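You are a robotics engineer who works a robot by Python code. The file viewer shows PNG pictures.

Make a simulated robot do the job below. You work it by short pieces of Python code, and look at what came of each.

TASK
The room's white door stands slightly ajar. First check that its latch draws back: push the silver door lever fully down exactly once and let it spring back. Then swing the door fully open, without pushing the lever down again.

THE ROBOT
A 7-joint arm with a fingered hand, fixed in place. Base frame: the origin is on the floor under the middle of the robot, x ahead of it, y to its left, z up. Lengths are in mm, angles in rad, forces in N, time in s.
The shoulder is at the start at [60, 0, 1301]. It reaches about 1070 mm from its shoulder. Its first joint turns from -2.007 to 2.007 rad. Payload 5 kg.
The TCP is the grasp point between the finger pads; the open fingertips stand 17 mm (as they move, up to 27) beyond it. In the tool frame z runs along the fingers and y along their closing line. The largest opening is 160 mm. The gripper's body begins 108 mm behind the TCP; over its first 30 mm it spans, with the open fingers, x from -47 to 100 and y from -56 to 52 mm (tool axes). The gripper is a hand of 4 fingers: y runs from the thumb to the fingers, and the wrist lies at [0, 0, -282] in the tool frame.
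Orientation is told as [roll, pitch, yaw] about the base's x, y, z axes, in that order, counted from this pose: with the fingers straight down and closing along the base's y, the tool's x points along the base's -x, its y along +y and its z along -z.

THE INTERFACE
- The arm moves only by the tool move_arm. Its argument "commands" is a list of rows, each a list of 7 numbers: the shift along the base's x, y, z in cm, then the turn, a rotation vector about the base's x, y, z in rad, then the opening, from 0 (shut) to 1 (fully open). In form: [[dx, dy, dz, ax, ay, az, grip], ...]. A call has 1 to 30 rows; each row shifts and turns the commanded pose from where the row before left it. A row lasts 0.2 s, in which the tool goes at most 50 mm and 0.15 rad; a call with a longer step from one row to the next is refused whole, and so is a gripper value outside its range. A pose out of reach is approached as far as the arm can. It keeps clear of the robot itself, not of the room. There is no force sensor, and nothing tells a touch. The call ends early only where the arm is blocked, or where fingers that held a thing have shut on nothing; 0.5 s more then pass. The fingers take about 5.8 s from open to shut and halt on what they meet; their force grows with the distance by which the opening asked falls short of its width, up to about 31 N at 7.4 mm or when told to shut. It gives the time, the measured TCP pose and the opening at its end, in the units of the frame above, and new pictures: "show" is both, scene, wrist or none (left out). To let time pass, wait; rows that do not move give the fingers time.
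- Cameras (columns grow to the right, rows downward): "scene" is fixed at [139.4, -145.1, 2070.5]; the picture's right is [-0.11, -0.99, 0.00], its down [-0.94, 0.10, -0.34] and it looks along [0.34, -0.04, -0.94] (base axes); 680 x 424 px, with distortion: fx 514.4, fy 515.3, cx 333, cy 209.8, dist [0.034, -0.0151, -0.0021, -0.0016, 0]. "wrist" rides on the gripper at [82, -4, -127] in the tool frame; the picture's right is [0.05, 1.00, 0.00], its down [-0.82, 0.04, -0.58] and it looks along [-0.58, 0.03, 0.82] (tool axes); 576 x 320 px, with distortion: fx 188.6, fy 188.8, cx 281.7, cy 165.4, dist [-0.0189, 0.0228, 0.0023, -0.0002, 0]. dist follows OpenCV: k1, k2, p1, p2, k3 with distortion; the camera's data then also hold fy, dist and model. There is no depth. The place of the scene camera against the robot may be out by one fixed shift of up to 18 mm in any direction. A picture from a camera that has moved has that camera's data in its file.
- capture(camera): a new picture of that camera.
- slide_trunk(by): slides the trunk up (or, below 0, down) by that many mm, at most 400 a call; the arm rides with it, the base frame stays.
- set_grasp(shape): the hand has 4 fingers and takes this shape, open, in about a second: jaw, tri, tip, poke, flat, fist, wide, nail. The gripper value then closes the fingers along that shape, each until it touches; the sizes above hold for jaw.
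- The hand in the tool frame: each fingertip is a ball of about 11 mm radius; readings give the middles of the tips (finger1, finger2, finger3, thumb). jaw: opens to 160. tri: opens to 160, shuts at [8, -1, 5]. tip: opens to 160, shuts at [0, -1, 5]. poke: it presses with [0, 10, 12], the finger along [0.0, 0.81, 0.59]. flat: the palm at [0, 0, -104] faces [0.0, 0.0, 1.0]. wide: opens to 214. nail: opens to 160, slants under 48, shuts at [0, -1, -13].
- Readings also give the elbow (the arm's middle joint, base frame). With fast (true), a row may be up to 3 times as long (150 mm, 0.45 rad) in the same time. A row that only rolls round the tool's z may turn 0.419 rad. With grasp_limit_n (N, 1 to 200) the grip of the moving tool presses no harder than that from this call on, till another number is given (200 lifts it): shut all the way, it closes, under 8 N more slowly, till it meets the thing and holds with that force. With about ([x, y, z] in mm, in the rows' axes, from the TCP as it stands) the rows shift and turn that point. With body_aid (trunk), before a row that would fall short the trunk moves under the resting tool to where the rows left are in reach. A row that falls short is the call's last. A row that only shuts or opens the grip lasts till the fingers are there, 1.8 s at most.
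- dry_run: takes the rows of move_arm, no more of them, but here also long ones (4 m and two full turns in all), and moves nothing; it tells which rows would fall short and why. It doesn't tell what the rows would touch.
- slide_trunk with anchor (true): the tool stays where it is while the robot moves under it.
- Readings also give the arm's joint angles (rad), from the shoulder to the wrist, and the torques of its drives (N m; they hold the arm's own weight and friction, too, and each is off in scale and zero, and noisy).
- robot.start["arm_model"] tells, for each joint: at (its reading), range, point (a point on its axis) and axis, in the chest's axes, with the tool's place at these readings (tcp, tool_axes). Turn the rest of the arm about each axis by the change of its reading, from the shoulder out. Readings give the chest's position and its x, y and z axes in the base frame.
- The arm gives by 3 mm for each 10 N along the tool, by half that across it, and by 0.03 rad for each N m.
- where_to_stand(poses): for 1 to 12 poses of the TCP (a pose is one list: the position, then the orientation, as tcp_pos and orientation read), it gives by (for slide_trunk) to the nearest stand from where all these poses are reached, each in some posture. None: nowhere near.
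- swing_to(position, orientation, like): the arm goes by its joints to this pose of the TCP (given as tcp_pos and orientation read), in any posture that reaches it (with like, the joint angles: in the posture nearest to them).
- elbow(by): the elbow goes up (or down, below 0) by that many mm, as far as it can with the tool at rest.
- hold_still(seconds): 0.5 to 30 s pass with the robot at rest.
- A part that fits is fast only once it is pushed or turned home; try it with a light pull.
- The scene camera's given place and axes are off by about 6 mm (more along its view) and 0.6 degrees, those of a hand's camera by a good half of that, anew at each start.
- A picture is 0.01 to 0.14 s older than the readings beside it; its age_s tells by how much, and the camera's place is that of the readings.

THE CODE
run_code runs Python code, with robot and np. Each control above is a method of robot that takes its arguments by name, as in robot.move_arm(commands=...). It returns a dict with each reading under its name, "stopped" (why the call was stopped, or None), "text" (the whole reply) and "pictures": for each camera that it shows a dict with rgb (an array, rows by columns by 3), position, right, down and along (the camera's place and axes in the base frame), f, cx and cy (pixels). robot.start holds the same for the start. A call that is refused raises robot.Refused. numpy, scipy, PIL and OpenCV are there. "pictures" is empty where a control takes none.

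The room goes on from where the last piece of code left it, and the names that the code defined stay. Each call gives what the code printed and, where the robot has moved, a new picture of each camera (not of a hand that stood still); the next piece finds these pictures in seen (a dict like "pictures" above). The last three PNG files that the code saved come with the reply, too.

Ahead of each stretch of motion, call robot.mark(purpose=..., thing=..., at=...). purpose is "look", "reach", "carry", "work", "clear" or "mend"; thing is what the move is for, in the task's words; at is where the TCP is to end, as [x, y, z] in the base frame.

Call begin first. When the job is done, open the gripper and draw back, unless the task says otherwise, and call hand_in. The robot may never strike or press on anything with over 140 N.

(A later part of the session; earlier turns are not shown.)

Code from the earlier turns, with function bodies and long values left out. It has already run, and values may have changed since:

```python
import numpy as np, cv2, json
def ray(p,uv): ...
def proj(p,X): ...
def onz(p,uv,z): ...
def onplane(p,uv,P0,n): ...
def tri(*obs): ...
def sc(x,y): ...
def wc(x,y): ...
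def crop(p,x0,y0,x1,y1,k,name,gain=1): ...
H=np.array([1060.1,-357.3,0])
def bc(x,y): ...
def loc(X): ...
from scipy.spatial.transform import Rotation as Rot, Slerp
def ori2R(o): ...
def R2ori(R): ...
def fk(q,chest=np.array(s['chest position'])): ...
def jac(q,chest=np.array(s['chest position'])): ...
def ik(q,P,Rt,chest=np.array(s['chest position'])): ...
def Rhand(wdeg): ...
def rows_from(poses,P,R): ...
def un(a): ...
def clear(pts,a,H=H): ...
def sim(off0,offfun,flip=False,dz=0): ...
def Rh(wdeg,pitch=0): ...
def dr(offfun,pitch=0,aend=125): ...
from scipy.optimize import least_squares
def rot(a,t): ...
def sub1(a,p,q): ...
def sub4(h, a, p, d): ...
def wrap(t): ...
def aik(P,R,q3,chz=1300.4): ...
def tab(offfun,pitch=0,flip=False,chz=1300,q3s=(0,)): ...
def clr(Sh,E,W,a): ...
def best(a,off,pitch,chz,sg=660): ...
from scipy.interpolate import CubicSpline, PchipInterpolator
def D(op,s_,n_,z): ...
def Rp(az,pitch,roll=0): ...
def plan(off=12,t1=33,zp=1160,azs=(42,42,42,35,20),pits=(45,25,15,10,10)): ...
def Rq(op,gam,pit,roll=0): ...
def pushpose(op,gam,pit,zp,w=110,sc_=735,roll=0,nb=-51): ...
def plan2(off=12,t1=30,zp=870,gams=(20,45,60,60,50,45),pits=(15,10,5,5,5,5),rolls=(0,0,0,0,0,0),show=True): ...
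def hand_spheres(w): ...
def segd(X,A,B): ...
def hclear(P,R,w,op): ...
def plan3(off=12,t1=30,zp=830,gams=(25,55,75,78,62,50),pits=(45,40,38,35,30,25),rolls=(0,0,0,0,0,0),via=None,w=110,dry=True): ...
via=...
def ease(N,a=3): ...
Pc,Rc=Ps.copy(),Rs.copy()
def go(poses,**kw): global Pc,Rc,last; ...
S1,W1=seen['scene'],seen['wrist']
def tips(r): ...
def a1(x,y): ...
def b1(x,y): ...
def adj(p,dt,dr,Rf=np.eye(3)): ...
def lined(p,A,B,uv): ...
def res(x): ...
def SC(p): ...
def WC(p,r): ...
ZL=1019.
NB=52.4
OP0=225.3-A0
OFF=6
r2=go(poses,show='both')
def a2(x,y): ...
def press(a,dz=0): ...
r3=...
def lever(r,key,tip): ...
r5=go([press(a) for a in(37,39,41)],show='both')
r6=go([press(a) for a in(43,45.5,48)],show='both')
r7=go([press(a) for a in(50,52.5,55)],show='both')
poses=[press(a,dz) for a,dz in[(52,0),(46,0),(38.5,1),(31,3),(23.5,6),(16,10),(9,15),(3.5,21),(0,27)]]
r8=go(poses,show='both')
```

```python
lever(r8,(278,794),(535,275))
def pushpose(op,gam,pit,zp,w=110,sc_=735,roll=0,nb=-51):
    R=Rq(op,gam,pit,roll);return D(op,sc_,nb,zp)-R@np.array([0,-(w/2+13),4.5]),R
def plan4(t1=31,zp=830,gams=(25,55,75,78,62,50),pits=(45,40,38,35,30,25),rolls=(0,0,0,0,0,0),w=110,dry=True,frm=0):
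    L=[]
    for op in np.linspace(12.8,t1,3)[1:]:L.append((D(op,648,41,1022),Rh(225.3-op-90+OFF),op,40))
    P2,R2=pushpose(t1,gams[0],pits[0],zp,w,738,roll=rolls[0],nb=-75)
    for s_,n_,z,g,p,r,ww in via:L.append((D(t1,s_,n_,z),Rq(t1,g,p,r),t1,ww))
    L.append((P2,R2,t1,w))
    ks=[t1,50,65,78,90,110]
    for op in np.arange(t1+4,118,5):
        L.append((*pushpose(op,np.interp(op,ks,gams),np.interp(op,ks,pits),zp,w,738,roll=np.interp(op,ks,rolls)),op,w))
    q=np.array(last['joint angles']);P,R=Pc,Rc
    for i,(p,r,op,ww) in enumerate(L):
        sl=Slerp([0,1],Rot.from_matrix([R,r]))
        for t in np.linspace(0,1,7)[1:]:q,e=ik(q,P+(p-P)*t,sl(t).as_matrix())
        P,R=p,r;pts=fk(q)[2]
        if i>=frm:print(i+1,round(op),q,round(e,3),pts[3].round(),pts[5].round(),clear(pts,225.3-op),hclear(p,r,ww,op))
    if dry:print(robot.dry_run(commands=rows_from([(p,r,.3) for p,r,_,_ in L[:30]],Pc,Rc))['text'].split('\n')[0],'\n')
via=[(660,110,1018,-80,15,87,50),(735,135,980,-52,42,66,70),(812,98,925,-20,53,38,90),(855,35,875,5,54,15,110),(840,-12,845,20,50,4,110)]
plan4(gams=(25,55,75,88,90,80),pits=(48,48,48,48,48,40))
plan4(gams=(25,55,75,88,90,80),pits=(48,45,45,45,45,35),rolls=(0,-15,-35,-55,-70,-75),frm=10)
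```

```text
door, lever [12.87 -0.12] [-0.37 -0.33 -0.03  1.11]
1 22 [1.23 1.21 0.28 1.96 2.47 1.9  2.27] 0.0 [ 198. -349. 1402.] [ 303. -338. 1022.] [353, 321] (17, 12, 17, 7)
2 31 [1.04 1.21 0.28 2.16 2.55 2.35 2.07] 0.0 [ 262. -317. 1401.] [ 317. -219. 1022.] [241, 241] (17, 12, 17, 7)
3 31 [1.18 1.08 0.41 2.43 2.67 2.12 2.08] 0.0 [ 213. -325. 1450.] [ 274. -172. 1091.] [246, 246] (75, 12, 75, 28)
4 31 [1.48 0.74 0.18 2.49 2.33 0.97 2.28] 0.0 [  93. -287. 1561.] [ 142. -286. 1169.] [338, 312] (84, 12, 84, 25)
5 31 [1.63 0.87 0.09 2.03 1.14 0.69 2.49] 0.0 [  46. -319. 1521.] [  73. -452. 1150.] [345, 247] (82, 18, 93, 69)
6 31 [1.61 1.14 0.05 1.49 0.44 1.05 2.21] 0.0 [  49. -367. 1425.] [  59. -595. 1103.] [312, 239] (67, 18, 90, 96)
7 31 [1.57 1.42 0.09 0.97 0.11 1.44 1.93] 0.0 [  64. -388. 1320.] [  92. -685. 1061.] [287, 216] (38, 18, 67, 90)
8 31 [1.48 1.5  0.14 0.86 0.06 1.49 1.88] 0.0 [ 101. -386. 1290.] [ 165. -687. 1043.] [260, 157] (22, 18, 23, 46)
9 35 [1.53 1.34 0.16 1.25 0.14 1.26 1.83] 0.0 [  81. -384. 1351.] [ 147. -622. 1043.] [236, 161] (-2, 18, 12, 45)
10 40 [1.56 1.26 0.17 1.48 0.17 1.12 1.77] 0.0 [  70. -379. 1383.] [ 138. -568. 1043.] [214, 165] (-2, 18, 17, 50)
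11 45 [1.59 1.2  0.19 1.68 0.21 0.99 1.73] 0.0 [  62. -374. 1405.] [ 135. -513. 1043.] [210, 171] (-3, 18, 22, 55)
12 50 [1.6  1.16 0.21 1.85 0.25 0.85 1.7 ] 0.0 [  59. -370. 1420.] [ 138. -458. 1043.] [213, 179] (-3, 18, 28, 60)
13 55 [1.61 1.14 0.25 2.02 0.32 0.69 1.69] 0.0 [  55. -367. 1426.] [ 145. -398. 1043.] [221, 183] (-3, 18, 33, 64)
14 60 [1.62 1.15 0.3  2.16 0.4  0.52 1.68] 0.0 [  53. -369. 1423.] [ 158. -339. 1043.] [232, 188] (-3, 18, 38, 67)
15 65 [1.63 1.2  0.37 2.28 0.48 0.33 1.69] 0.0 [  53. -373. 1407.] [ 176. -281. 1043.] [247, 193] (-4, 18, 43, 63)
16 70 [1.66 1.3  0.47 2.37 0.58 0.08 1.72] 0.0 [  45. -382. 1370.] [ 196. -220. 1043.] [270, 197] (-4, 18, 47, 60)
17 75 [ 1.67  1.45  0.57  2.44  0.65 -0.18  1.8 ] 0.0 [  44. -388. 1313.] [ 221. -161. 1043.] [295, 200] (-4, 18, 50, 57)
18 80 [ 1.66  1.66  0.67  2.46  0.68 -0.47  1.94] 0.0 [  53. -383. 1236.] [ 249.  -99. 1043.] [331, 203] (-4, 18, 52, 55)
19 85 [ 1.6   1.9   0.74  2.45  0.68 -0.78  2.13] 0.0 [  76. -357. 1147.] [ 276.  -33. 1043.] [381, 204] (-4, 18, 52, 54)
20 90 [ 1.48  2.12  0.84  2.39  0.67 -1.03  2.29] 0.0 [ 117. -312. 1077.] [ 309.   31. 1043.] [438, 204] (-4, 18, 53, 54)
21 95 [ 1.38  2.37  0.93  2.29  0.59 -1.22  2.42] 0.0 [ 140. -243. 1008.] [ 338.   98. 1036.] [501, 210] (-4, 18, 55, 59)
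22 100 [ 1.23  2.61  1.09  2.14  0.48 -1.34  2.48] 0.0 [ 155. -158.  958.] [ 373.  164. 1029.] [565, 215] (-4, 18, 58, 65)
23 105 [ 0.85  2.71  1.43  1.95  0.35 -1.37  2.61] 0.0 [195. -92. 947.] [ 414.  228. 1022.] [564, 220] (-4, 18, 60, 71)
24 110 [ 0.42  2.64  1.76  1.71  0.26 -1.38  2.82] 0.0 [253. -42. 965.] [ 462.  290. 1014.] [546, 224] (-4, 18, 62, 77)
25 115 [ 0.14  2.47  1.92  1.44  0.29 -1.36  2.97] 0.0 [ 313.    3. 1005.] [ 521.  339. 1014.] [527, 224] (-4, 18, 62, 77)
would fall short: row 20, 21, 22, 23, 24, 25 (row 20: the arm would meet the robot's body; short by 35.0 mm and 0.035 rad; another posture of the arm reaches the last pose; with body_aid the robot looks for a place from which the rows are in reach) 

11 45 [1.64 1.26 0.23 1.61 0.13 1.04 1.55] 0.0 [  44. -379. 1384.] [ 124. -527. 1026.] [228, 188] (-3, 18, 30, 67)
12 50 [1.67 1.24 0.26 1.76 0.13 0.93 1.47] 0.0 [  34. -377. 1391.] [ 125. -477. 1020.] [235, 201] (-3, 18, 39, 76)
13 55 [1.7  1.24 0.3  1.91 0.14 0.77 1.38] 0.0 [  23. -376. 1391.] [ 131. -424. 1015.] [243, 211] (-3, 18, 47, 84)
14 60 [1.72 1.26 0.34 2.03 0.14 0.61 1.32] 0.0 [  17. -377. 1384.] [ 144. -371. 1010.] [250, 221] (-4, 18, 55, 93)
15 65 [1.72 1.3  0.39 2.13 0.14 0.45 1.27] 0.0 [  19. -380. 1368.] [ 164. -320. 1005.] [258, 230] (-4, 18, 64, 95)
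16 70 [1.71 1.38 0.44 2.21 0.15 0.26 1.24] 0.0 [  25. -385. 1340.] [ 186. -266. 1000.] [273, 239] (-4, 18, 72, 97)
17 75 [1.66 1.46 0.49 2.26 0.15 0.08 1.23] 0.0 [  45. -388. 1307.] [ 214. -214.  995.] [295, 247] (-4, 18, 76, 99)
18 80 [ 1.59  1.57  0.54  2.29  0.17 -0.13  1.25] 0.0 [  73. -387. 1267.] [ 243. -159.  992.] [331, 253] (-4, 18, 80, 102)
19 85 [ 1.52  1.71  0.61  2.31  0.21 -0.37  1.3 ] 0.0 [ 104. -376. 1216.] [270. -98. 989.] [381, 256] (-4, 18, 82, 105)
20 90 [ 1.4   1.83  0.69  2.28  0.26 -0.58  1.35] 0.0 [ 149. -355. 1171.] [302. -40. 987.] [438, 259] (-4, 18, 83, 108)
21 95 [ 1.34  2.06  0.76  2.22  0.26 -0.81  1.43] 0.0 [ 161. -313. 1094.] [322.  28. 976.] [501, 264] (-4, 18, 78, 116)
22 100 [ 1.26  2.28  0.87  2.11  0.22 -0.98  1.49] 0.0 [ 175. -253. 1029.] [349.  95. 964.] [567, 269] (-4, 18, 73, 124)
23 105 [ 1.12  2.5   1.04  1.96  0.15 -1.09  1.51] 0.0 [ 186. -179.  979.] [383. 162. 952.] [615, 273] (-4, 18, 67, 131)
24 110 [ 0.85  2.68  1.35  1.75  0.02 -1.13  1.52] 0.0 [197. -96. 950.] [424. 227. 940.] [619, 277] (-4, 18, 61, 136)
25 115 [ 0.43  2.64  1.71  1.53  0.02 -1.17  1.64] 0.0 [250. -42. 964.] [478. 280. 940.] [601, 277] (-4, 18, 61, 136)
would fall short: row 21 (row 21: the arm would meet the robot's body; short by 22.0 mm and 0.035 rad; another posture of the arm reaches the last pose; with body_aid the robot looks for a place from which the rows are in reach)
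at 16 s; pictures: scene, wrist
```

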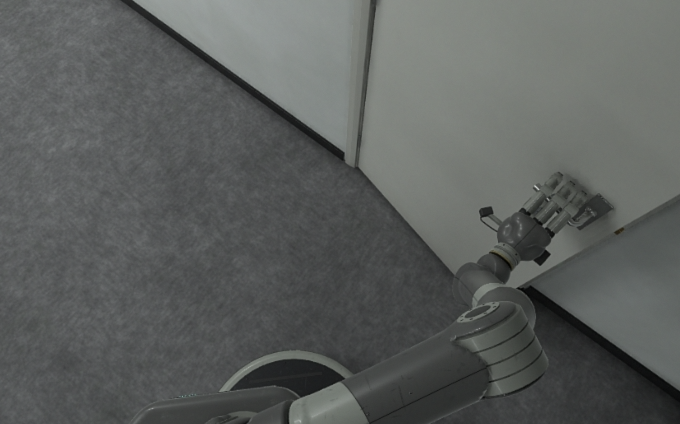

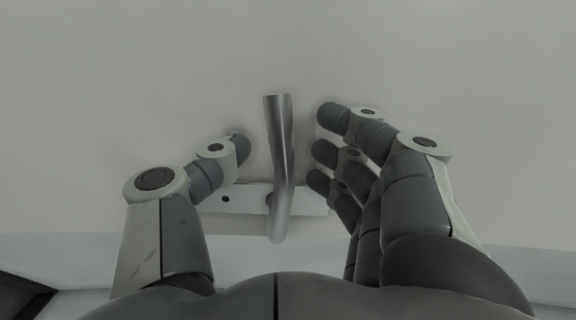

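```python
via=[(660,110,1018,-80,15,87,50),(735,135,985,-52,42,64,70),(812,98,940,-20,53,34,90),(855,35,900,5,54,10,110),(840,-12,878,20,48,-4,110)]
plan4(zp=870,gams=(28,60,85,102,110,110),pits=(44,42,42,44,46,46),rolls=(-8,-30,-55,-75,-90,-90),frm=0)
plan4(zp=870,gams=(28,60,85,100,105,100),pits=(44,40,36,34,34,34),rolls=(0,-15,-30,-45,-55,-60),frm=12)
plan4(zp=870,gams=(28,60,85,100,105,100),pits=(44,44,46,48,52,55),rolls=(0,-15,-35,-55,-70,-80),frm=12)
```

```text
1 22 [1.23 1.21 0.28 1.96 2.47 1.9  2.27] 0.0 [ 198. -349. 1402.] [ 303. -338. 1022.] [353, 321] (17, 12, 17, 7)
2 31 [1.04 1.21 0.28 2.16 2.55 2.35 2.07] 0.0 [ 262. -317. 1401.] [ 317. -219. 1022.] [241, 241] (17, 12, 17, 7)
3 31 [1.18 1.08 0.41 2.43 2.67 2.12 2.08] 0.0 [ 213. -325. 1450.] [ 274. -172. 1091.] [246, 246] (75, 12, 75, 28)
4 31 [1.47 0.72 0.17 2.49 2.32 0.96 2.26] 0.0 [  95. -282. 1566.] [ 142. -286. 1174.] [341, 312] (85, 12, 85, 25)
5 31 [1.62 0.83 0.09 2.05 1.11 0.7  2.45] 0.0 [  48. -311. 1533.] [  73. -452. 1165.] [350, 247] (79, 18, 97, 64)
6 31 [1.62 1.09 0.06 1.52 0.41 1.06 2.14] 0.0 [  46. -360. 1445.] [  59. -595. 1128.] [318, 240] (62, 18, 95, 91)
7 31 [1.6  1.37 0.14 1.   0.06 1.48 1.8 ] 0.0 [  53. -386. 1339.] [  86. -689. 1087.] [297, 224] (31, 18, 74, 79)
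8 31 [ 1.51  1.53  0.18  0.73 -0.06  1.7   1.67] 0.0 [  92. -386. 1278.] [ 154. -712. 1062.] [266, 170] (22, 18, 35, 42)
9 35 [ 1.58  1.37  0.21  1.13 -0.01  1.47  1.55] 0.0 [  66. -386. 1340.] [ 135. -653. 1057.] [248, 180] (-2, 18, 28, 38)
10 40 [ 1.63  1.3   0.24  1.34 -0.02  1.35  1.42] 0.0 [  49. -383. 1366.] [ 126. -607. 1050.] [233, 189] (-3, 18, 36, 49)
11 45 [ 1.66  1.26  0.27  1.52 -0.03  1.23  1.31] 0.0 [  36. -379. 1382.] [ 124. -561. 1043.] [235, 201] (-3, 18, 45, 60)
12 50 [ 1.69  1.24  0.3   1.67 -0.04  1.11  1.21] 0.0 [  28. -376. 1392.] [ 130. -514. 1036.] [240, 218] (-4, 18, 55, 72)
13 55 [ 1.7   1.23  0.34  1.8  -0.07  0.99  1.11] 0.0 [  24. -375. 1395.] [ 146. -467. 1030.] [242, 236] (-4, 18, 65, 85)
14 60 [ 1.7   1.24  0.39  1.91 -0.09  0.86  1.03] 0.0 [  28. -376. 1391.] [ 169. -421. 1025.] [244, 247] (-4, 18, 68, 84)
15 65 [ 1.66  1.27  0.43  2.   -0.11  0.73  0.98] 0.0 [  42. -379. 1382.] [ 201. -374. 1020.] [251, 257] (-4, 18, 73, 84)
16 70 [ 1.61  1.3   0.48  2.09 -0.11  0.56  0.97] 0.0 [  64. -382. 1371.] [ 233. -320. 1020.] [266, 263] (-4, 18, 80, 83)
17 75 [ 1.52  1.34  0.53  2.15 -0.11  0.41  0.99] 0.0 [ 100. -382. 1357.] [ 272. -268. 1021.] [292, 263] (-4, 18, 88, 81)
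18 80 [ 1.4   1.38  0.58  2.18 -0.09  0.25  1.02] 0.0 [ 147. -376. 1342.] [ 312. -214. 1023.] [330, 259] (-4, 18, 89, 79)
19 85 [ 1.27  1.42  0.64  2.19 -0.04  0.09  1.08] 0.0 [ 197. -362. 1328.] [ 348. -158. 1025.] [379, 252] (-4, 18, 85, 73)
20 90 [ 1.11  1.44  0.69  2.15  0.01 -0.03  1.14] 0.0 [ 255. -336. 1320.] [ 389. -106. 1029.] [433, 244] (-4, 18, 77, 63)
21 95 [ 0.99  1.49  0.75  2.13  0.13 -0.2   1.25] 0.0 [ 296. -309. 1302.] [ 414.  -49. 1029.] [488, 244] (-4, 18, 77, 63)
22 100 [ 0.86  1.53  0.81  2.06  0.25 -0.34  1.35] 0.0 [ 336. -273. 1287.] [ 444.    6. 1029.] [493, 244] (-4, 18, 77, 63)
23 105 [ 0.72  1.57  0.86  1.96  0.36 -0.43  1.43] 0.0 [ 372. -231. 1276.] [ 478.   57. 1029.] [481, 244] (-4, 18, 77, 63)
24 110 [ 0.58  1.58  0.9   1.82  0.47 -0.49  1.49] 0.0 [ 401. -184. 1270.] [ 517.  106. 1029.] [472, 244] (-4, 18, 77, 63)
25 115 [ 0.43  1.59  0.92  1.65  0.58 -0.5   1.53] 0.0 [ 424. -133. 1268.] [ 560.  151. 1029.] [469, 244] (-4, 18, 77, 63)
every row is in reach 

13 55 [1.67 1.21 0.29 1.83 0.02 1.04 1.32] 0.0 [  34. -374. 1402.] [ 138. -459. 1031.] [236, 233] (-4, 18, 62, 77)
14 60 [1.67 1.23 0.33 1.93 0.01 0.93 1.26] 0.0 [  37. -376. 1395.] [ 156. -413. 1021.] [240, 247] (-4, 18, 70, 78)
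15 65 [1.64 1.26 0.37 2.02 0.01 0.83 1.22] 0.0 [  47. -379. 1382.] [ 182. -367. 1011.] [249, 259] (-4, 18, 71, 79)
16 70 [1.63 1.32 0.42 2.1  0.04 0.67 1.2 ] 0.0 [  56. -383. 1361.] [ 206. -314. 1003.] [268, 269] (-4, 18, 72, 81)
17 75 [1.58 1.4  0.48 2.15 0.07 0.52 1.19] 0.0 [  74. -387. 1333.] [ 237. -263.  995.] [294, 277] (-5, 18, 73, 83)
18 80 [1.53 1.49 0.54 2.19 0.11 0.34 1.21] 0.0 [  97. -387. 1298.] [ 267. -209.  989.] [331, 280] (-4, 18, 75, 86)
19 85 [1.48 1.61 0.62 2.22 0.17 0.13 1.25] 0.0 [ 119. -381. 1255.] [ 294. -150.  986.] [381, 281] (-4, 18, 76, 87)
20 90 [ 1.4   1.72  0.7   2.2   0.21 -0.07  1.29] 0.0 [ 151. -367. 1211.] [325. -94. 984.] [438, 280] (-4, 18, 77, 89)
21 95 [ 1.33  1.89  0.79  2.19  0.28 -0.32  1.37] 0.0 [ 172. -341. 1151.] [348. -29. 983.] [501, 281] (-4, 18, 75, 90)
22 100 [ 1.23  2.06  0.9   2.12  0.31 -0.55  1.45] 0.0 [ 199. -300. 1096.] [377.  34. 982.] [567, 282] (-4, 18, 74, 92)
23 105 [ 1.09  2.22  1.04  2.02  0.33 -0.73  1.51] 0.0 [ 228. -247. 1052.] [411.  95. 982.] [614, 283] (-4, 18, 73, 93)
24 110 [ 0.9   2.34  1.22  1.87  0.33 -0.85  1.56] 0.0 [ 257. -188. 1023.] [451. 154. 981.] [605, 283] (-4, 18, 72, 94)
25 115 [ 0.67  2.39  1.43  1.68  0.32 -0.91  1.61] 0.0 [ 290. -130. 1015.] [498. 204. 981.] [594, 283] (-4, 18, 72, 94)
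would fall short: row 22 (row 22: the arm would meet the robot's body; short by 55.0 mm and 0.087 rad; another posture of the arm reaches the last pose; with body_aid the robot looks for a place from which the rows are in reach) 

13 55 [1.65 1.14 0.29 1.9  0.05 0.91 1.36] 0.0 [  43. -367. 1426.] [ 147. -445. 1053.] [229, 217] (-4, 18, 53, 68)
14 60 [1.64 1.14 0.33 2.03 0.05 0.76 1.3 ] 0.0 [  48. -367. 1426.] [ 168. -395. 1051.] [235, 226] (-4, 18, 61, 67)
15 65 [1.6  1.16 0.38 2.13 0.04 0.61 1.27] 0.0 [  63. -369. 1420.] [ 195. -346. 1049.] [244, 235] (-4, 18, 70, 65)
16 70 [1.57 1.2  0.44 2.22 0.06 0.43 1.26] 0.0 [  79. -373. 1406.] [ 222. -291. 1047.] [263, 241] (-4, 18, 77, 65)
17 75 [1.49 1.26 0.5  2.27 0.08 0.25 1.27] 0.0 [ 111. -375. 1387.] [ 255. -238. 1046.] [291, 246] (-4, 18, 84, 65)
18 80 [1.38 1.31 0.56 2.31 0.13 0.07 1.31] 0.0 [ 155. -371. 1367.] [ 290. -183. 1047.] [330, 246] (-4, 18, 88, 65)
19 85 [ 1.24  1.36  0.63  2.33  0.21 -0.14  1.39] 0.0 [ 207. -356. 1348.] [ 322. -123. 1051.] [378, 242] (-3, 18, 90, 63)
20 90 [ 1.07  1.39  0.69  2.3   0.3  -0.3   1.47] 0.0 [ 269. -326. 1340.] [ 360.  -66. 1056.] [429, 236] (-3, 18, 91, 60)
21 95 [ 0.92  1.45  0.77  2.25  0.43 -0.49  1.59] 0.0 [ 316. -292. 1319.] [ 388.   -4. 1059.] [475, 234] (-3, 18, 90, 59)
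22 100 [ 0.76  1.48  0.84  2.16  0.56 -0.62  1.69] 0.0 [ 361. -246. 1308.] [ 422.   56. 1061.] [457, 233] (-3, 18, 90, 57)
23 105 [ 0.6   1.49  0.89  2.03  0.7  -0.7   1.75] 0.0 [ 398. -193. 1306.] [ 461.  112. 1064.] [440, 231] (-3, 18, 88, 56)
24 110 [ 0.44  1.49  0.91  1.86  0.85 -0.73  1.77] 0.0 [ 425. -136. 1309.] [ 506.  165. 1066.] [431, 229] (-3, 18, 87, 54)
25 115 [ 0.3   1.5   0.92  1.66  0.99 -0.72  1.75] 0.0 [ 440.  -83. 1305.] [ 554.  211. 1066.] [437, 229] (-3, 18, 87, 54)
every row is in reach
at 16 s; pictures: scene, wrist
```

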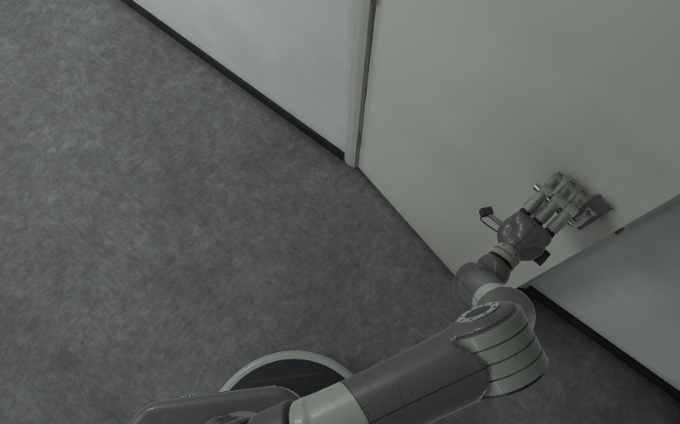

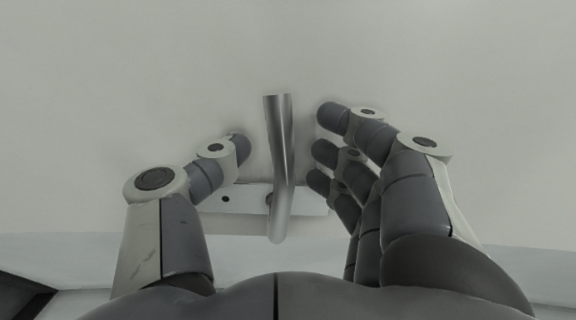

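```python
def smooth(N):
    t=np.arange(1,N+1)/N;return (1-np.cos(np.pi*t))/2
poses=[(Pc.copy(),Rc.copy(),.03)]
for t in smooth(19):
    op=OP0+(31-OP0)*t;poses.append((D(op,648,41,1021+1.5*min(1,t*6)),Rh(225.3-op-90+OFF),.03))
print(robot.dry_run(commands=rows_from(poses,Pc,Rc))['text'])
robot.mark(purpose='work',thing='white door',at=poses[-1][0].tolist())
r9=go(poses,show='both')
crop(r9['pictures']['wrist'],170,40,440,240,5,'a.png',1.3)
crop(r9['pictures']['scene'],300,100,680,424,4,'b.png',1.8)
```

```text
every row is in reach
fingertips at the last pose, as now bent (base frame): [[446.0, -479.0, 1056.0], [418.0, -491.0, 1056.0], [389.0, -500.0, 1056.0], [417.0, -488.0, 985.0]]
time: 21.0
tcp_pos: [415.5, -483.9, 1021.3]
orientation: [1.568, 0.0, -2.784]
grip_width: 5.5
shape: jaw
fingertips: [[29.9, 13.0, 5.2], [0.3, 12.5, 6.1], [-29.8, 12.9, 6.6], [0.1, -14.7, 5.1]]
joint angles: [1.028, 1.21, 0.278, 2.157, 2.56, 2.339, 2.086]
joint torques: [0.09, -18.7, 2.28, -1.13, -0.26, 1.11, 0.06]
elbow: [262.8, -314.9, 1403.3]
joints allow a turn about the tool's z of: [1.745, -5.411]
trunk travel left (down, up): [-910.0, 80.0]
chest position: [0.2, 0.2, 1301.9]
chest axes: [[1.0, 0.0, 0.0], [0.0, 1.0, 0.0001], [0.0, -0.0001, 1.0]]
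stopped None dev [ 0.81 -0.16 -1.2 ] [2.62 0.97 3.29]
at 21 s; pictures: scene, wrist, a.png, b.png
```

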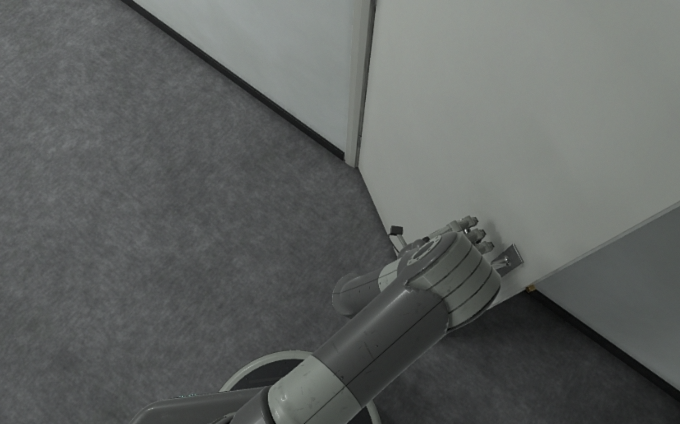

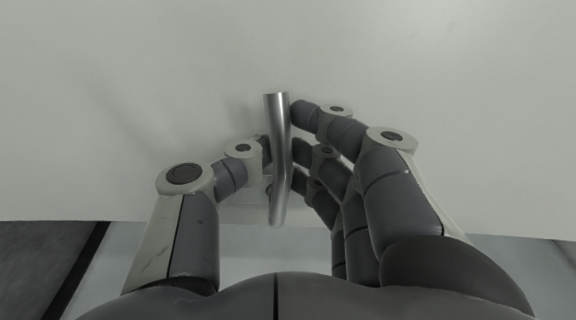

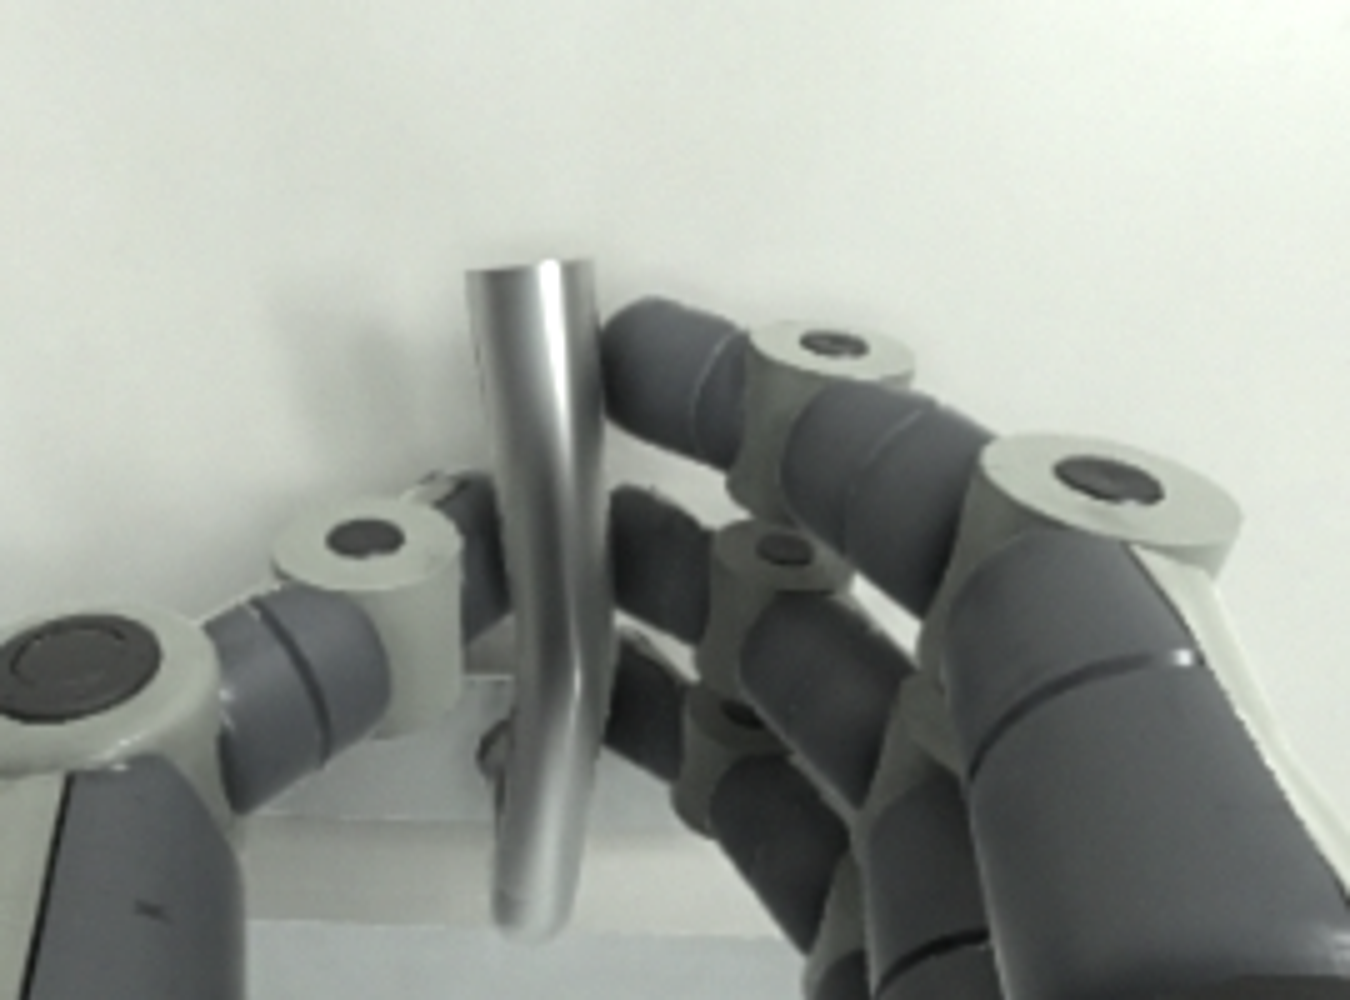

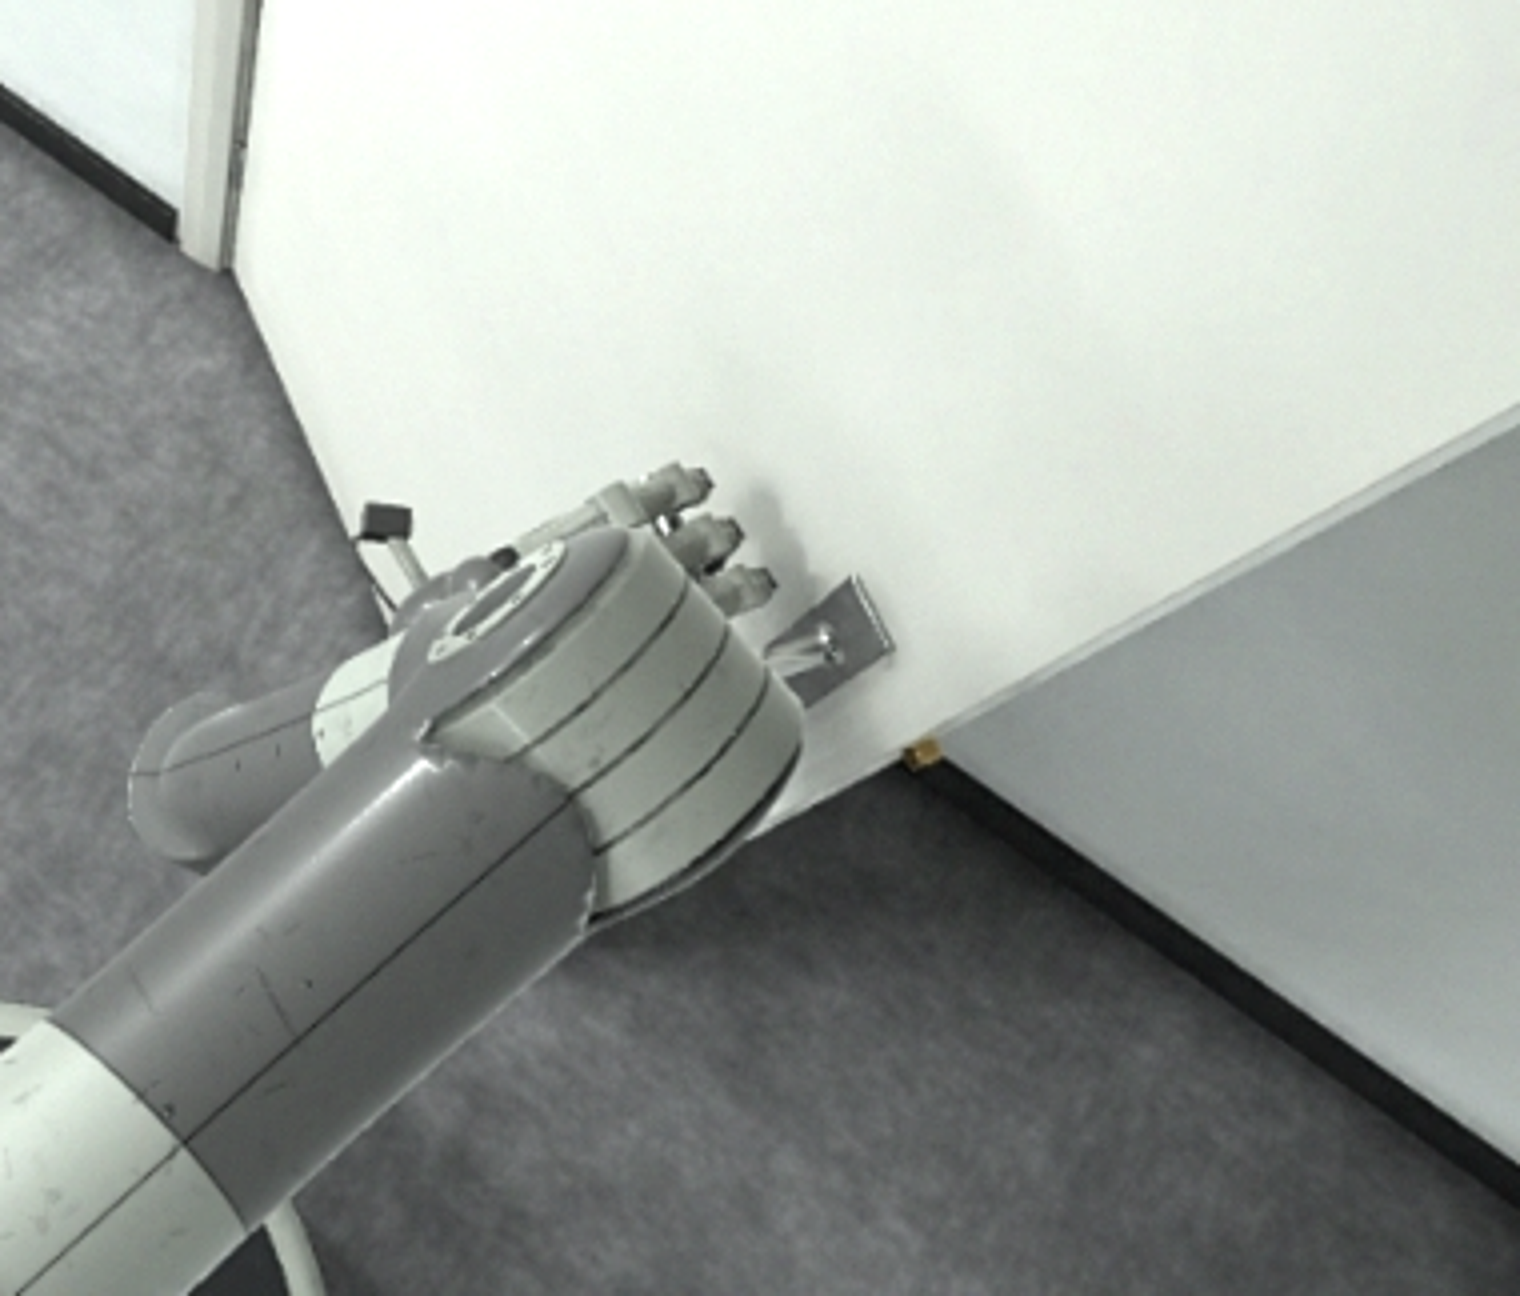

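```python
S9=SC(r9['pictures']['scene']);W9=WC(r9['pictures']['wrist'],r9)
def b9(x,y): return np.array([300+x/4-.5,100+y/4-.5])
def ang(X): return 225.3-np.degrees(np.arctan2(X[1]-H[1],X[0]-H[0]))%360
print('bottom edge',ang(onz(S9,b9(350,525),8)))
o=least_squares(lambda x:np.r_[lined(S9,D(x[0],x[1],0,0),D(x[0],x[1],0,1000),b9(1520,402)),lined(W9,D(x[0],x[1],0,0),D(x[0],x[1],0,1000),a2(400,925)),lined(S9,D(x[0],x[1],-x[2],0),D(x[0],x[1],-x[2],1000),b9(1520,424)),proj(S9,D(x[0],x[1]-62.3,7,ZL))[0]-b9(826,647),proj(W9,D(x[0],x[1]-175.2,NB,1016))[0]-a2(531,266)],[31,777,40]);print(o.x,o.fun)
def b2(x,y): return np.array([500+x/9-.5,150+y/9-.5])
for r,uvs in[(r2,[(425,965),(335,1062)]),(r3,[(445,1000),(340,1080)])]:
    Rm=ori2R(r['orientation']);Pm=np.array(r['tcp_pos'])
    for uv in uvs: print([Rm.T@(onplane(SC(r['pictures']['scene']),b2(*uv),Pm+y*Rm[:,1],Rm[:,1])-Pm) for y in(20,0,-20)])
# base outline
print([np.linalg.norm(onz(SC(S1),uv,z)[:2]).round() for uv in[(295,350),(350,373),(230,378)] for z in(100,150,200,250)])
```

```text
bottom edge 30.368083451827914
[ 30.71 776.3   61.63] [ 1.11 -0.08 -0.    0.09 -1.82 -2.52  0.88]
[array([ -61.95,   20.  , -134.29]), array([ -64.47,   -0.  , -124.67]), array([ -66.98,  -20.  , -115.04])]
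[array([ -60.89,   20.  , -167.33]), array([ -63.39,    0.  , -158.33]), array([ -65.88,  -20.  , -149.34])]
[array([ -70.29,   20.  , -137.03]), array([ -63.76,    0.  , -125.79]), array([ -57.23,  -20.  , -114.54])]
[array([ -64.34,   20.  , -168.6 ]), array([ -57.7,    0. , -158. ]), array([ -51.05,  -20.  , -147.4 ])]
[np.float64(305.0), np.float64(301.0), np.float64(297.0), np.float64(293.0), np.float64(297.0), np.float64(295.0), np.float64(292.0), np.float64(290.0), np.float64(317.0), np.float64(309.0), np.float64(301.0), np.float64(293.0)]
at 21 s; pictures: none, as the robot has not moved
```

```python
T1=30.7
_hs=hand_spheres
def hand_spheres(w):
    S=_hs(w);S[[0,6,12],2]=6;S[18,2]=4.5
    return np.vstack([S,[(-48,0,-135,20),(-48,0,-150,20)]])
def Rw(op,g,p,r): return Rq(op,g,p,r)
Pe,Re=pushpose(T1,25,45,862,110,812,roll=-6,nb=-88)
uu,nn=un(225.3-T1);se,ne=(Pe-H)@uu,(Pe-H)@nn;print(se,ne,Pe)
s0,n0=(Pc-H)@uu,(Pc-H)@nn
K=np.array([(0,s0,n0,Pc[2],-84.3,0,90,45),(3,s0+6,88,1022,-83.5,4,89.5,50),(6,675,132,1015,-77,19,85,60),(11,745,146,985,-52,42,64,80),(16,818,102,938,-20,53,34,100),(20,855,38,895,4,53,10,110),(24,se,ne,Pe[2],25,45,-6,110)])
print(Rot.from_matrix(Rq(T1,*K[0,4:7])@Rc.T).magnitude())
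cs=PchipInterpolator(K[:,0],K[:,1:])
poses=[(Pc.copy(),Rc.copy(),45/160)]
for t in ease(26,2)*24:
    v=cs(t);poses.append((D(T1,*v[:3]),Rq(T1,*v[3:6]),v[6]/160))
rows=np.array(rows_from(poses,Pc,Rc));q=np.array(last['joint angles'])
for (p,r,g),rw in zip(poses,rows):
    q,e=ik(q,p,r);pts=fk(q)[2]
    print(round(np.linalg.norm(rw[:3])*10),round(np.linalg.norm(rw[3:6]),3),q,clear(pts,225.3-T1),hclear(p,r,g*160,T1))
print(robot.dry_run(commands=rows.tolist())['text'])
```

```text
848.0196313475622 -30.177551990650834 [ 239.71 -606.38  860.16]
1.5459046870925482e-16
0 0.0 [1.03 1.21 0.28 2.16 2.56 2.34 2.08] [246, 246] (24, 12, 24, 9)
5 0.001 [1.02 1.21 0.27 2.17 2.56 2.36 2.08] [247, 247] (29, 12, 29, 10)
10 0.009 [1.01 1.2  0.27 2.19 2.56 2.38 2.08] [249, 249] (39, 12, 39, 12)
15 0.026 [1.   1.19 0.27 2.24 2.56 2.39 2.08] [251, 251] (52, 12, 52, 18)
15 0.036 [1.01 1.17 0.29 2.29 2.57 2.39 2.08] [252, 252] (65, 12, 65, 26)
18 0.071 [1.04 1.14 0.31 2.36 2.58 2.34 2.08] [252, 252] (79, 12, 79, 35)
19 0.113 [1.13 1.09 0.36 2.45 2.61 2.2  2.09] [251, 251] (91, 12, 91, 43)
14 0.119 [1.22 1.03 0.38 2.51 2.64 2.02 2.1 ] [257, 257] (96, 12, 96, 46)
12 0.126 [1.31 0.97 0.39 2.56 2.65 1.81 2.12] [273, 273] (95, 12, 95, 44)
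15 0.154 [1.4  0.89 0.36 2.57 2.62 1.57 2.14] [297, 297] (95, 12, 95, 41)
17 0.173 [1.46 0.81 0.31 2.57 2.56 1.33 2.17] [321, 321] (94, 12, 94, 38)
17 0.183 [1.52 0.75 0.26 2.55 2.45 1.11 2.19] [342, 338] (95, 12, 95, 37)
17 0.181 [1.57 0.73 0.22 2.51 2.3  0.94 2.21] [357, 325] (98, 12, 98, 38)
17 0.188 [1.62 0.72 0.2  2.45 2.13 0.8  2.24] [368, 310] (100, 12, 100, 40)
19 0.206 [1.67 0.73 0.21 2.36 1.9  0.67 2.31] [377, 292] (100, 12, 100, 43)
21 0.216 [1.72 0.76 0.23 2.26 1.61 0.58 2.4 ] [383, 275] (101, 12, 101, 49)
21 0.216 [1.74 0.8  0.23 2.15 1.28 0.57 2.5 ] [382, 262] (100, 18, 103, 59)
20 0.208 [1.73 0.85 0.19 2.04 1.02 0.63 2.52] [374, 254] (90, 18, 105, 71)
21 0.205 [1.72 0.9  0.17 1.92 0.82 0.72 2.46] [366, 251] (82, 18, 106, 85)
23 0.207 [1.71 0.97 0.15 1.79 0.64 0.82 2.38] [358, 249] (77, 18, 105, 101)
23 0.199 [1.71 1.04 0.15 1.65 0.48 0.92 2.29] [349, 248] (74, 18, 102, 100)
20 0.183 [1.69 1.11 0.15 1.5  0.34 1.03 2.2 ] [339, 246] (66, 18, 98, 94)
19 0.168 [1.68 1.19 0.17 1.35 0.22 1.15 2.1 ] [329, 242] (55, 18, 93, 88)
19 0.162 [1.67 1.29 0.19 1.17 0.09 1.3  1.98] [321, 241] (48, 18, 87, 88)
19 0.154 [ 1.65  1.42  0.21  0.93 -0.04  1.51  1.84] [311, 236] (45, 18, 82, 92)
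13 0.097 [ 1.62  1.54  0.21  0.7  -0.14  1.7   1.73] [302, 230] (46, 18, 79, 96)
7 0.047 [ 1.59  1.62  0.21  0.54 -0.2   1.83  1.66] [296, 224] (47, 18, 78, 99)
would fall short: row 10, 11, 12 (row 10: joint 4 at its end (1 is at the shoulder); short by 11.0 mm and 0.105 rad; another posture of the arm reaches the last pose; with body_aid the robot looks for a place from which the rows are in reach)
fingertips at the last pose, as now bent (base frame): [[221.0, -610.0, 833.0], [235.0, -594.0, 855.0], [249.0, -579.0, 876.0], [253.0, -616.0, 858.0]]
at 21 s; pictures: scene, wrist
```

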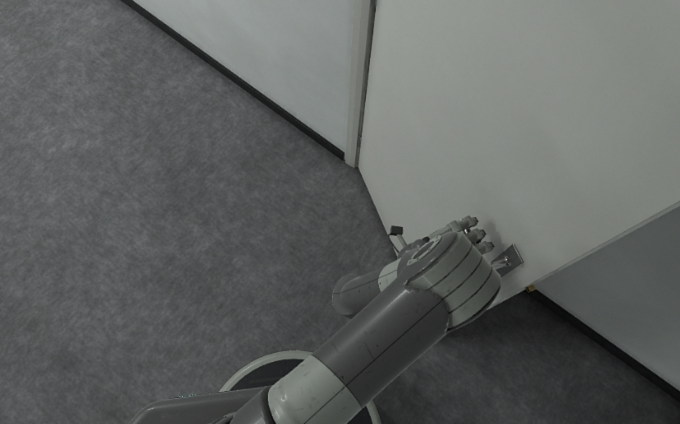

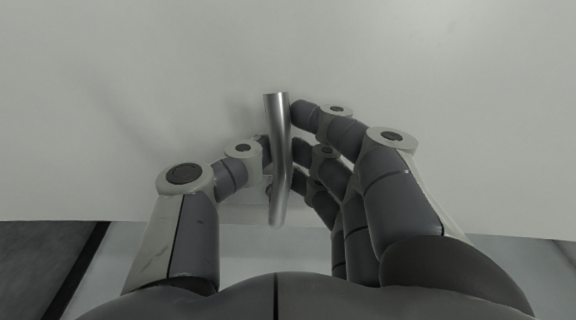

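```python
ZP=862
Pe,Re=pushpose(T1,22,48,ZP,110,812,roll=2,nb=-82)
se,ne=(Pe-H)@uu,(Pe-H)@nn
K=np.array([(0,s0,n0,Pc[2],-84.3,0,90,45),(3,s0+6,86,1022,-83,3,89,48),(6,676,120,1000,-75,17,83,58),(11,745,128,950,-50,38,62,78),(16,812,92,912,-21,49,36,100),(20,850,36,882,2,51,17,110),(24,se,ne,Pe[2],22,48,2,110)])
cs=PchipInterpolator(K[:,0],K[:,1:])
def ev(t):
    v=cs(t);return D(T1,*v[:3]),Rq(T1,*v[3:6]),v[6]/160
tt=np.linspace(0,24,241);E=[ev(t) for t in tt];rw=np.array(rows_from(E,Pc,Rc))
cost=np.cumsum(np.hypot(np.linalg.norm(rw[:,:3],axis=1)*10/28,0)**4+(np.linalg.norm(rw[:,3:6],axis=1)/.145)**4)
cost=np.cumsum(((np.linalg.norm(rw[:,:3],axis=1)*10/26)**4+(np.linalg.norm(rw[:,3:6],axis=1)/.145)**4)**.25);print(cost[-1])
poses=[(Pc.copy(),Rc.copy(),45/160)]+[ev(np.interp(f*cost[-1],cost,tt)) for f in ease(28,2)]
rows=np.array(rows_from(poses,Pc,Rc));q=np.array(last['joint angles'])
for (p,r,g),rw in zip(poses,rows):
    q,e=ik(q,p,r);pts=fk(q)[2]
    print(round(np.linalg.norm(rw[:3])*10),round(np.linalg.norm(rw[3:6]),3),q,clear(pts,225.3-T1),hclear(p,r,g*160,T1))
print(robot.dry_run(commands=rows.tolist())['text'])
```

```text
25.071350571711935
0 0.0 [1.03 1.21 0.28 2.16 2.56 2.34 2.08] [246, 246] (24, 12, 24, 9)
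8 0.003 [1.01 1.21 0.27 2.18 2.56 2.37 2.08] [248, 248] (33, 12, 33, 11)
17 0.02 [0.99 1.2  0.26 2.22 2.55 2.4  2.08] [251, 251] (48, 12, 48, 15)
24 0.066 [1.   1.17 0.27 2.31 2.55 2.39 2.08] [253, 253] (69, 12, 69, 27)
20 0.121 [1.07 1.13 0.28 2.39 2.55 2.27 2.08] [250, 250] (81, 12, 81, 31)
17 0.132 [1.15 1.09 0.29 2.45 2.55 2.09 2.1 ] [249, 249] (85, 12, 85, 30)
15 0.134 [1.23 1.04 0.26 2.49 2.52 1.9  2.12] [256, 256] (83, 12, 83, 26)
15 0.135 [1.28 0.99 0.21 2.5  2.48 1.72 2.14] [267, 267] (82, 12, 82, 22)
15 0.135 [1.31 0.95 0.16 2.5  2.41 1.56 2.16] [278, 278] (81, 12, 81, 21)
15 0.135 [1.34 0.91 0.1  2.48 2.33 1.42 2.18] [287, 287] (81, 12, 81, 22)
14 0.136 [1.36 0.89 0.05 2.45 2.23 1.29 2.2 ] [295, 295] (82, 12, 82, 26)
14 0.136 [1.38 0.87 0.   2.41 2.12 1.19 2.21] [301, 301] (84, 12, 84, 31)
13 0.137 [ 1.4   0.87 -0.03  2.37  2.01  1.11  2.22] [306, 306] (86, 12, 86, 37)
13 0.137 [ 1.41  0.87 -0.06  2.31  1.88  1.04  2.24] [309, 297] (87, 12, 87, 42)
13 0.137 [ 1.43  0.87 -0.08  2.25  1.75  0.98  2.25] [311, 287] (88, 12, 88, 48)
13 0.137 [ 1.44  0.88 -0.09  2.18  1.61  0.94  2.27] [311, 277] (89, 12, 89, 54)
13 0.137 [ 1.45  0.9  -0.11  2.11  1.47  0.93  2.28] [310, 269] (89, 18, 90, 60)
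13 0.137 [ 1.45  0.92 -0.12  2.04  1.33  0.93  2.28] [308, 262] (83, 18, 92, 68)
13 0.137 [ 1.46  0.95 -0.13  1.96  1.2   0.95  2.27] [305, 257] (78, 18, 93, 77)
15 0.136 [ 1.47  0.98 -0.13  1.87  1.07  0.99  2.24] [302, 254] (76, 18, 94, 87)
16 0.134 [ 1.48  1.02 -0.14  1.78  0.95  1.03  2.21] [298, 252] (75, 18, 92, 98)
16 0.134 [ 1.49  1.07 -0.14  1.68  0.83  1.08  2.17] [294, 249] (76, 18, 90, 100)
15 0.135 [ 1.49  1.11 -0.14  1.57  0.72  1.14  2.13] [291, 244] (74, 18, 88, 96)
13 0.137 [ 1.49  1.16 -0.13  1.46  0.61  1.2   2.07] [286, 237] (67, 18, 85, 91)
13 0.137 [ 1.49  1.21 -0.12  1.35  0.51  1.28  2.01] [282, 230] (58, 18, 81, 86)
14 0.137 [ 1.5   1.28 -0.1   1.21  0.4   1.37  1.94] [279, 223] (51, 18, 77, 83)
14 0.136 [ 1.5   1.35 -0.08  1.05  0.3   1.49  1.87] [276, 216] (45, 18, 73, 81)
10 0.09 [ 1.5   1.41 -0.07  0.93  0.22  1.58  1.81] [273, 210] (43, 18, 68, 79)
5 0.044 [ 1.49  1.45 -0.06  0.86  0.18  1.63  1.78] [272, 206] (42, 18, 66, 78)
every row is in reach
fingertips at the last pose, as now bent (base frame): [[224.0, -593.0, 842.0], [243.0, -581.0, 863.0], [261.0, -569.0, 883.0], [258.0, -605.0, 863.0]]
at 21 s; pictures: scene, wrist
```

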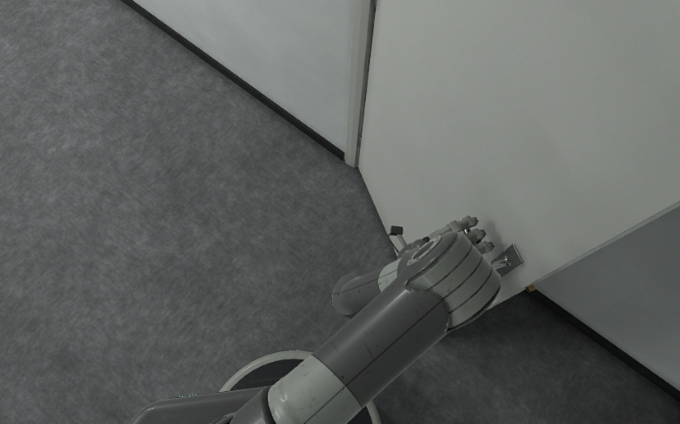

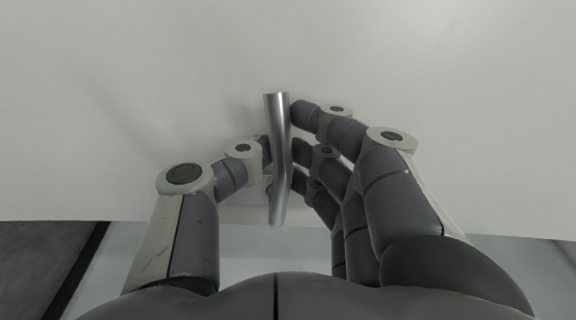

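```python
robot.mark(purpose='clear',thing='silver door lever',at=Pc.tolist())
r=go(poses[:1])
if r['grip_width']>40:
    robot.mark(purpose='reach',thing='white door',at=poses[-1][0].tolist())
    r10=go(poses[1:],show='both')
    crop(r10['pictures']['wrist'],0,0,576,320,3,'a.png',1.3)
    crop(r10['pictures']['scene'],300,100,680,424,4,'b.png',1.8)
```

```text
time: 21.8
tcp_pos: [415.5, -484.1, 1021.2]
orientation: [1.568, -0.001, -2.784]
grip_width: 45.2
shape: jaw
fingertips: [[30.2, 33.0, 5.5], [0.2, 33.6, 6.7], [-30.8, 32.2, 5.9], [0.3, -35.3, 3.9]]
joint angles: [1.028, 1.211, 0.276, 2.157, 2.56, 2.34, 2.086]
joint torques: [0.21, -18.49, 2.51, -1.32, -0.22, 0.94, 0.06]
elbow: [262.8, -314.9, 1403.3]
joints allow a turn about the tool's z of: [1.745, -5.411]
trunk travel left (down, up): [-910.0, 80.0]
chest position: [0.3, 0.2, 1301.9]
chest axes: [[1.0, 0.0, 0.0], [0.0, 1.0, 0.0001], [0.0, -0.0001, 1.0]]
stopped None dev [ 0.81 -0.36 -1.3 ] [2.27 1.91 3.29]
time: 27.7
tcp_pos: [247.9, -593.6, 867.2]
orientation: [0.039, -0.733, 0.584]
grip_width: 108.1
shape: jaw
fingertips: [[29.9, 64.7, 7.1], [0.0, 65.3, 5.8], [-30.6, 65.3, 6.3], [-0.3, -67.1, 4.1]]
joint angles: [1.47, 1.445, -0.11, 0.866, 0.227, 1.644, 1.765]
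joint torques: [0.12, -25.79, 0.05, -9.72, 0.83, 1.21, 0.21]
elbow: [95.1, -388.0, 1309.0]
joints allow a turn about the tool's z of: [1.571, -5.236]
trunk travel left (down, up): [-910.0, 80.0]
chest position: [-0.5, -0.7, 1301.0]
chest axes: [[1.0, 0.0, -0.0001], [0.0, 1.0, 0.0004], [0.0001, -0.0004, 1.0]]
stopped None dev [1.79 0.03 0.27] [ 4.98  2.7  -2.76]
at 28 s; pictures: scene, wrist, a.png, b.png
```

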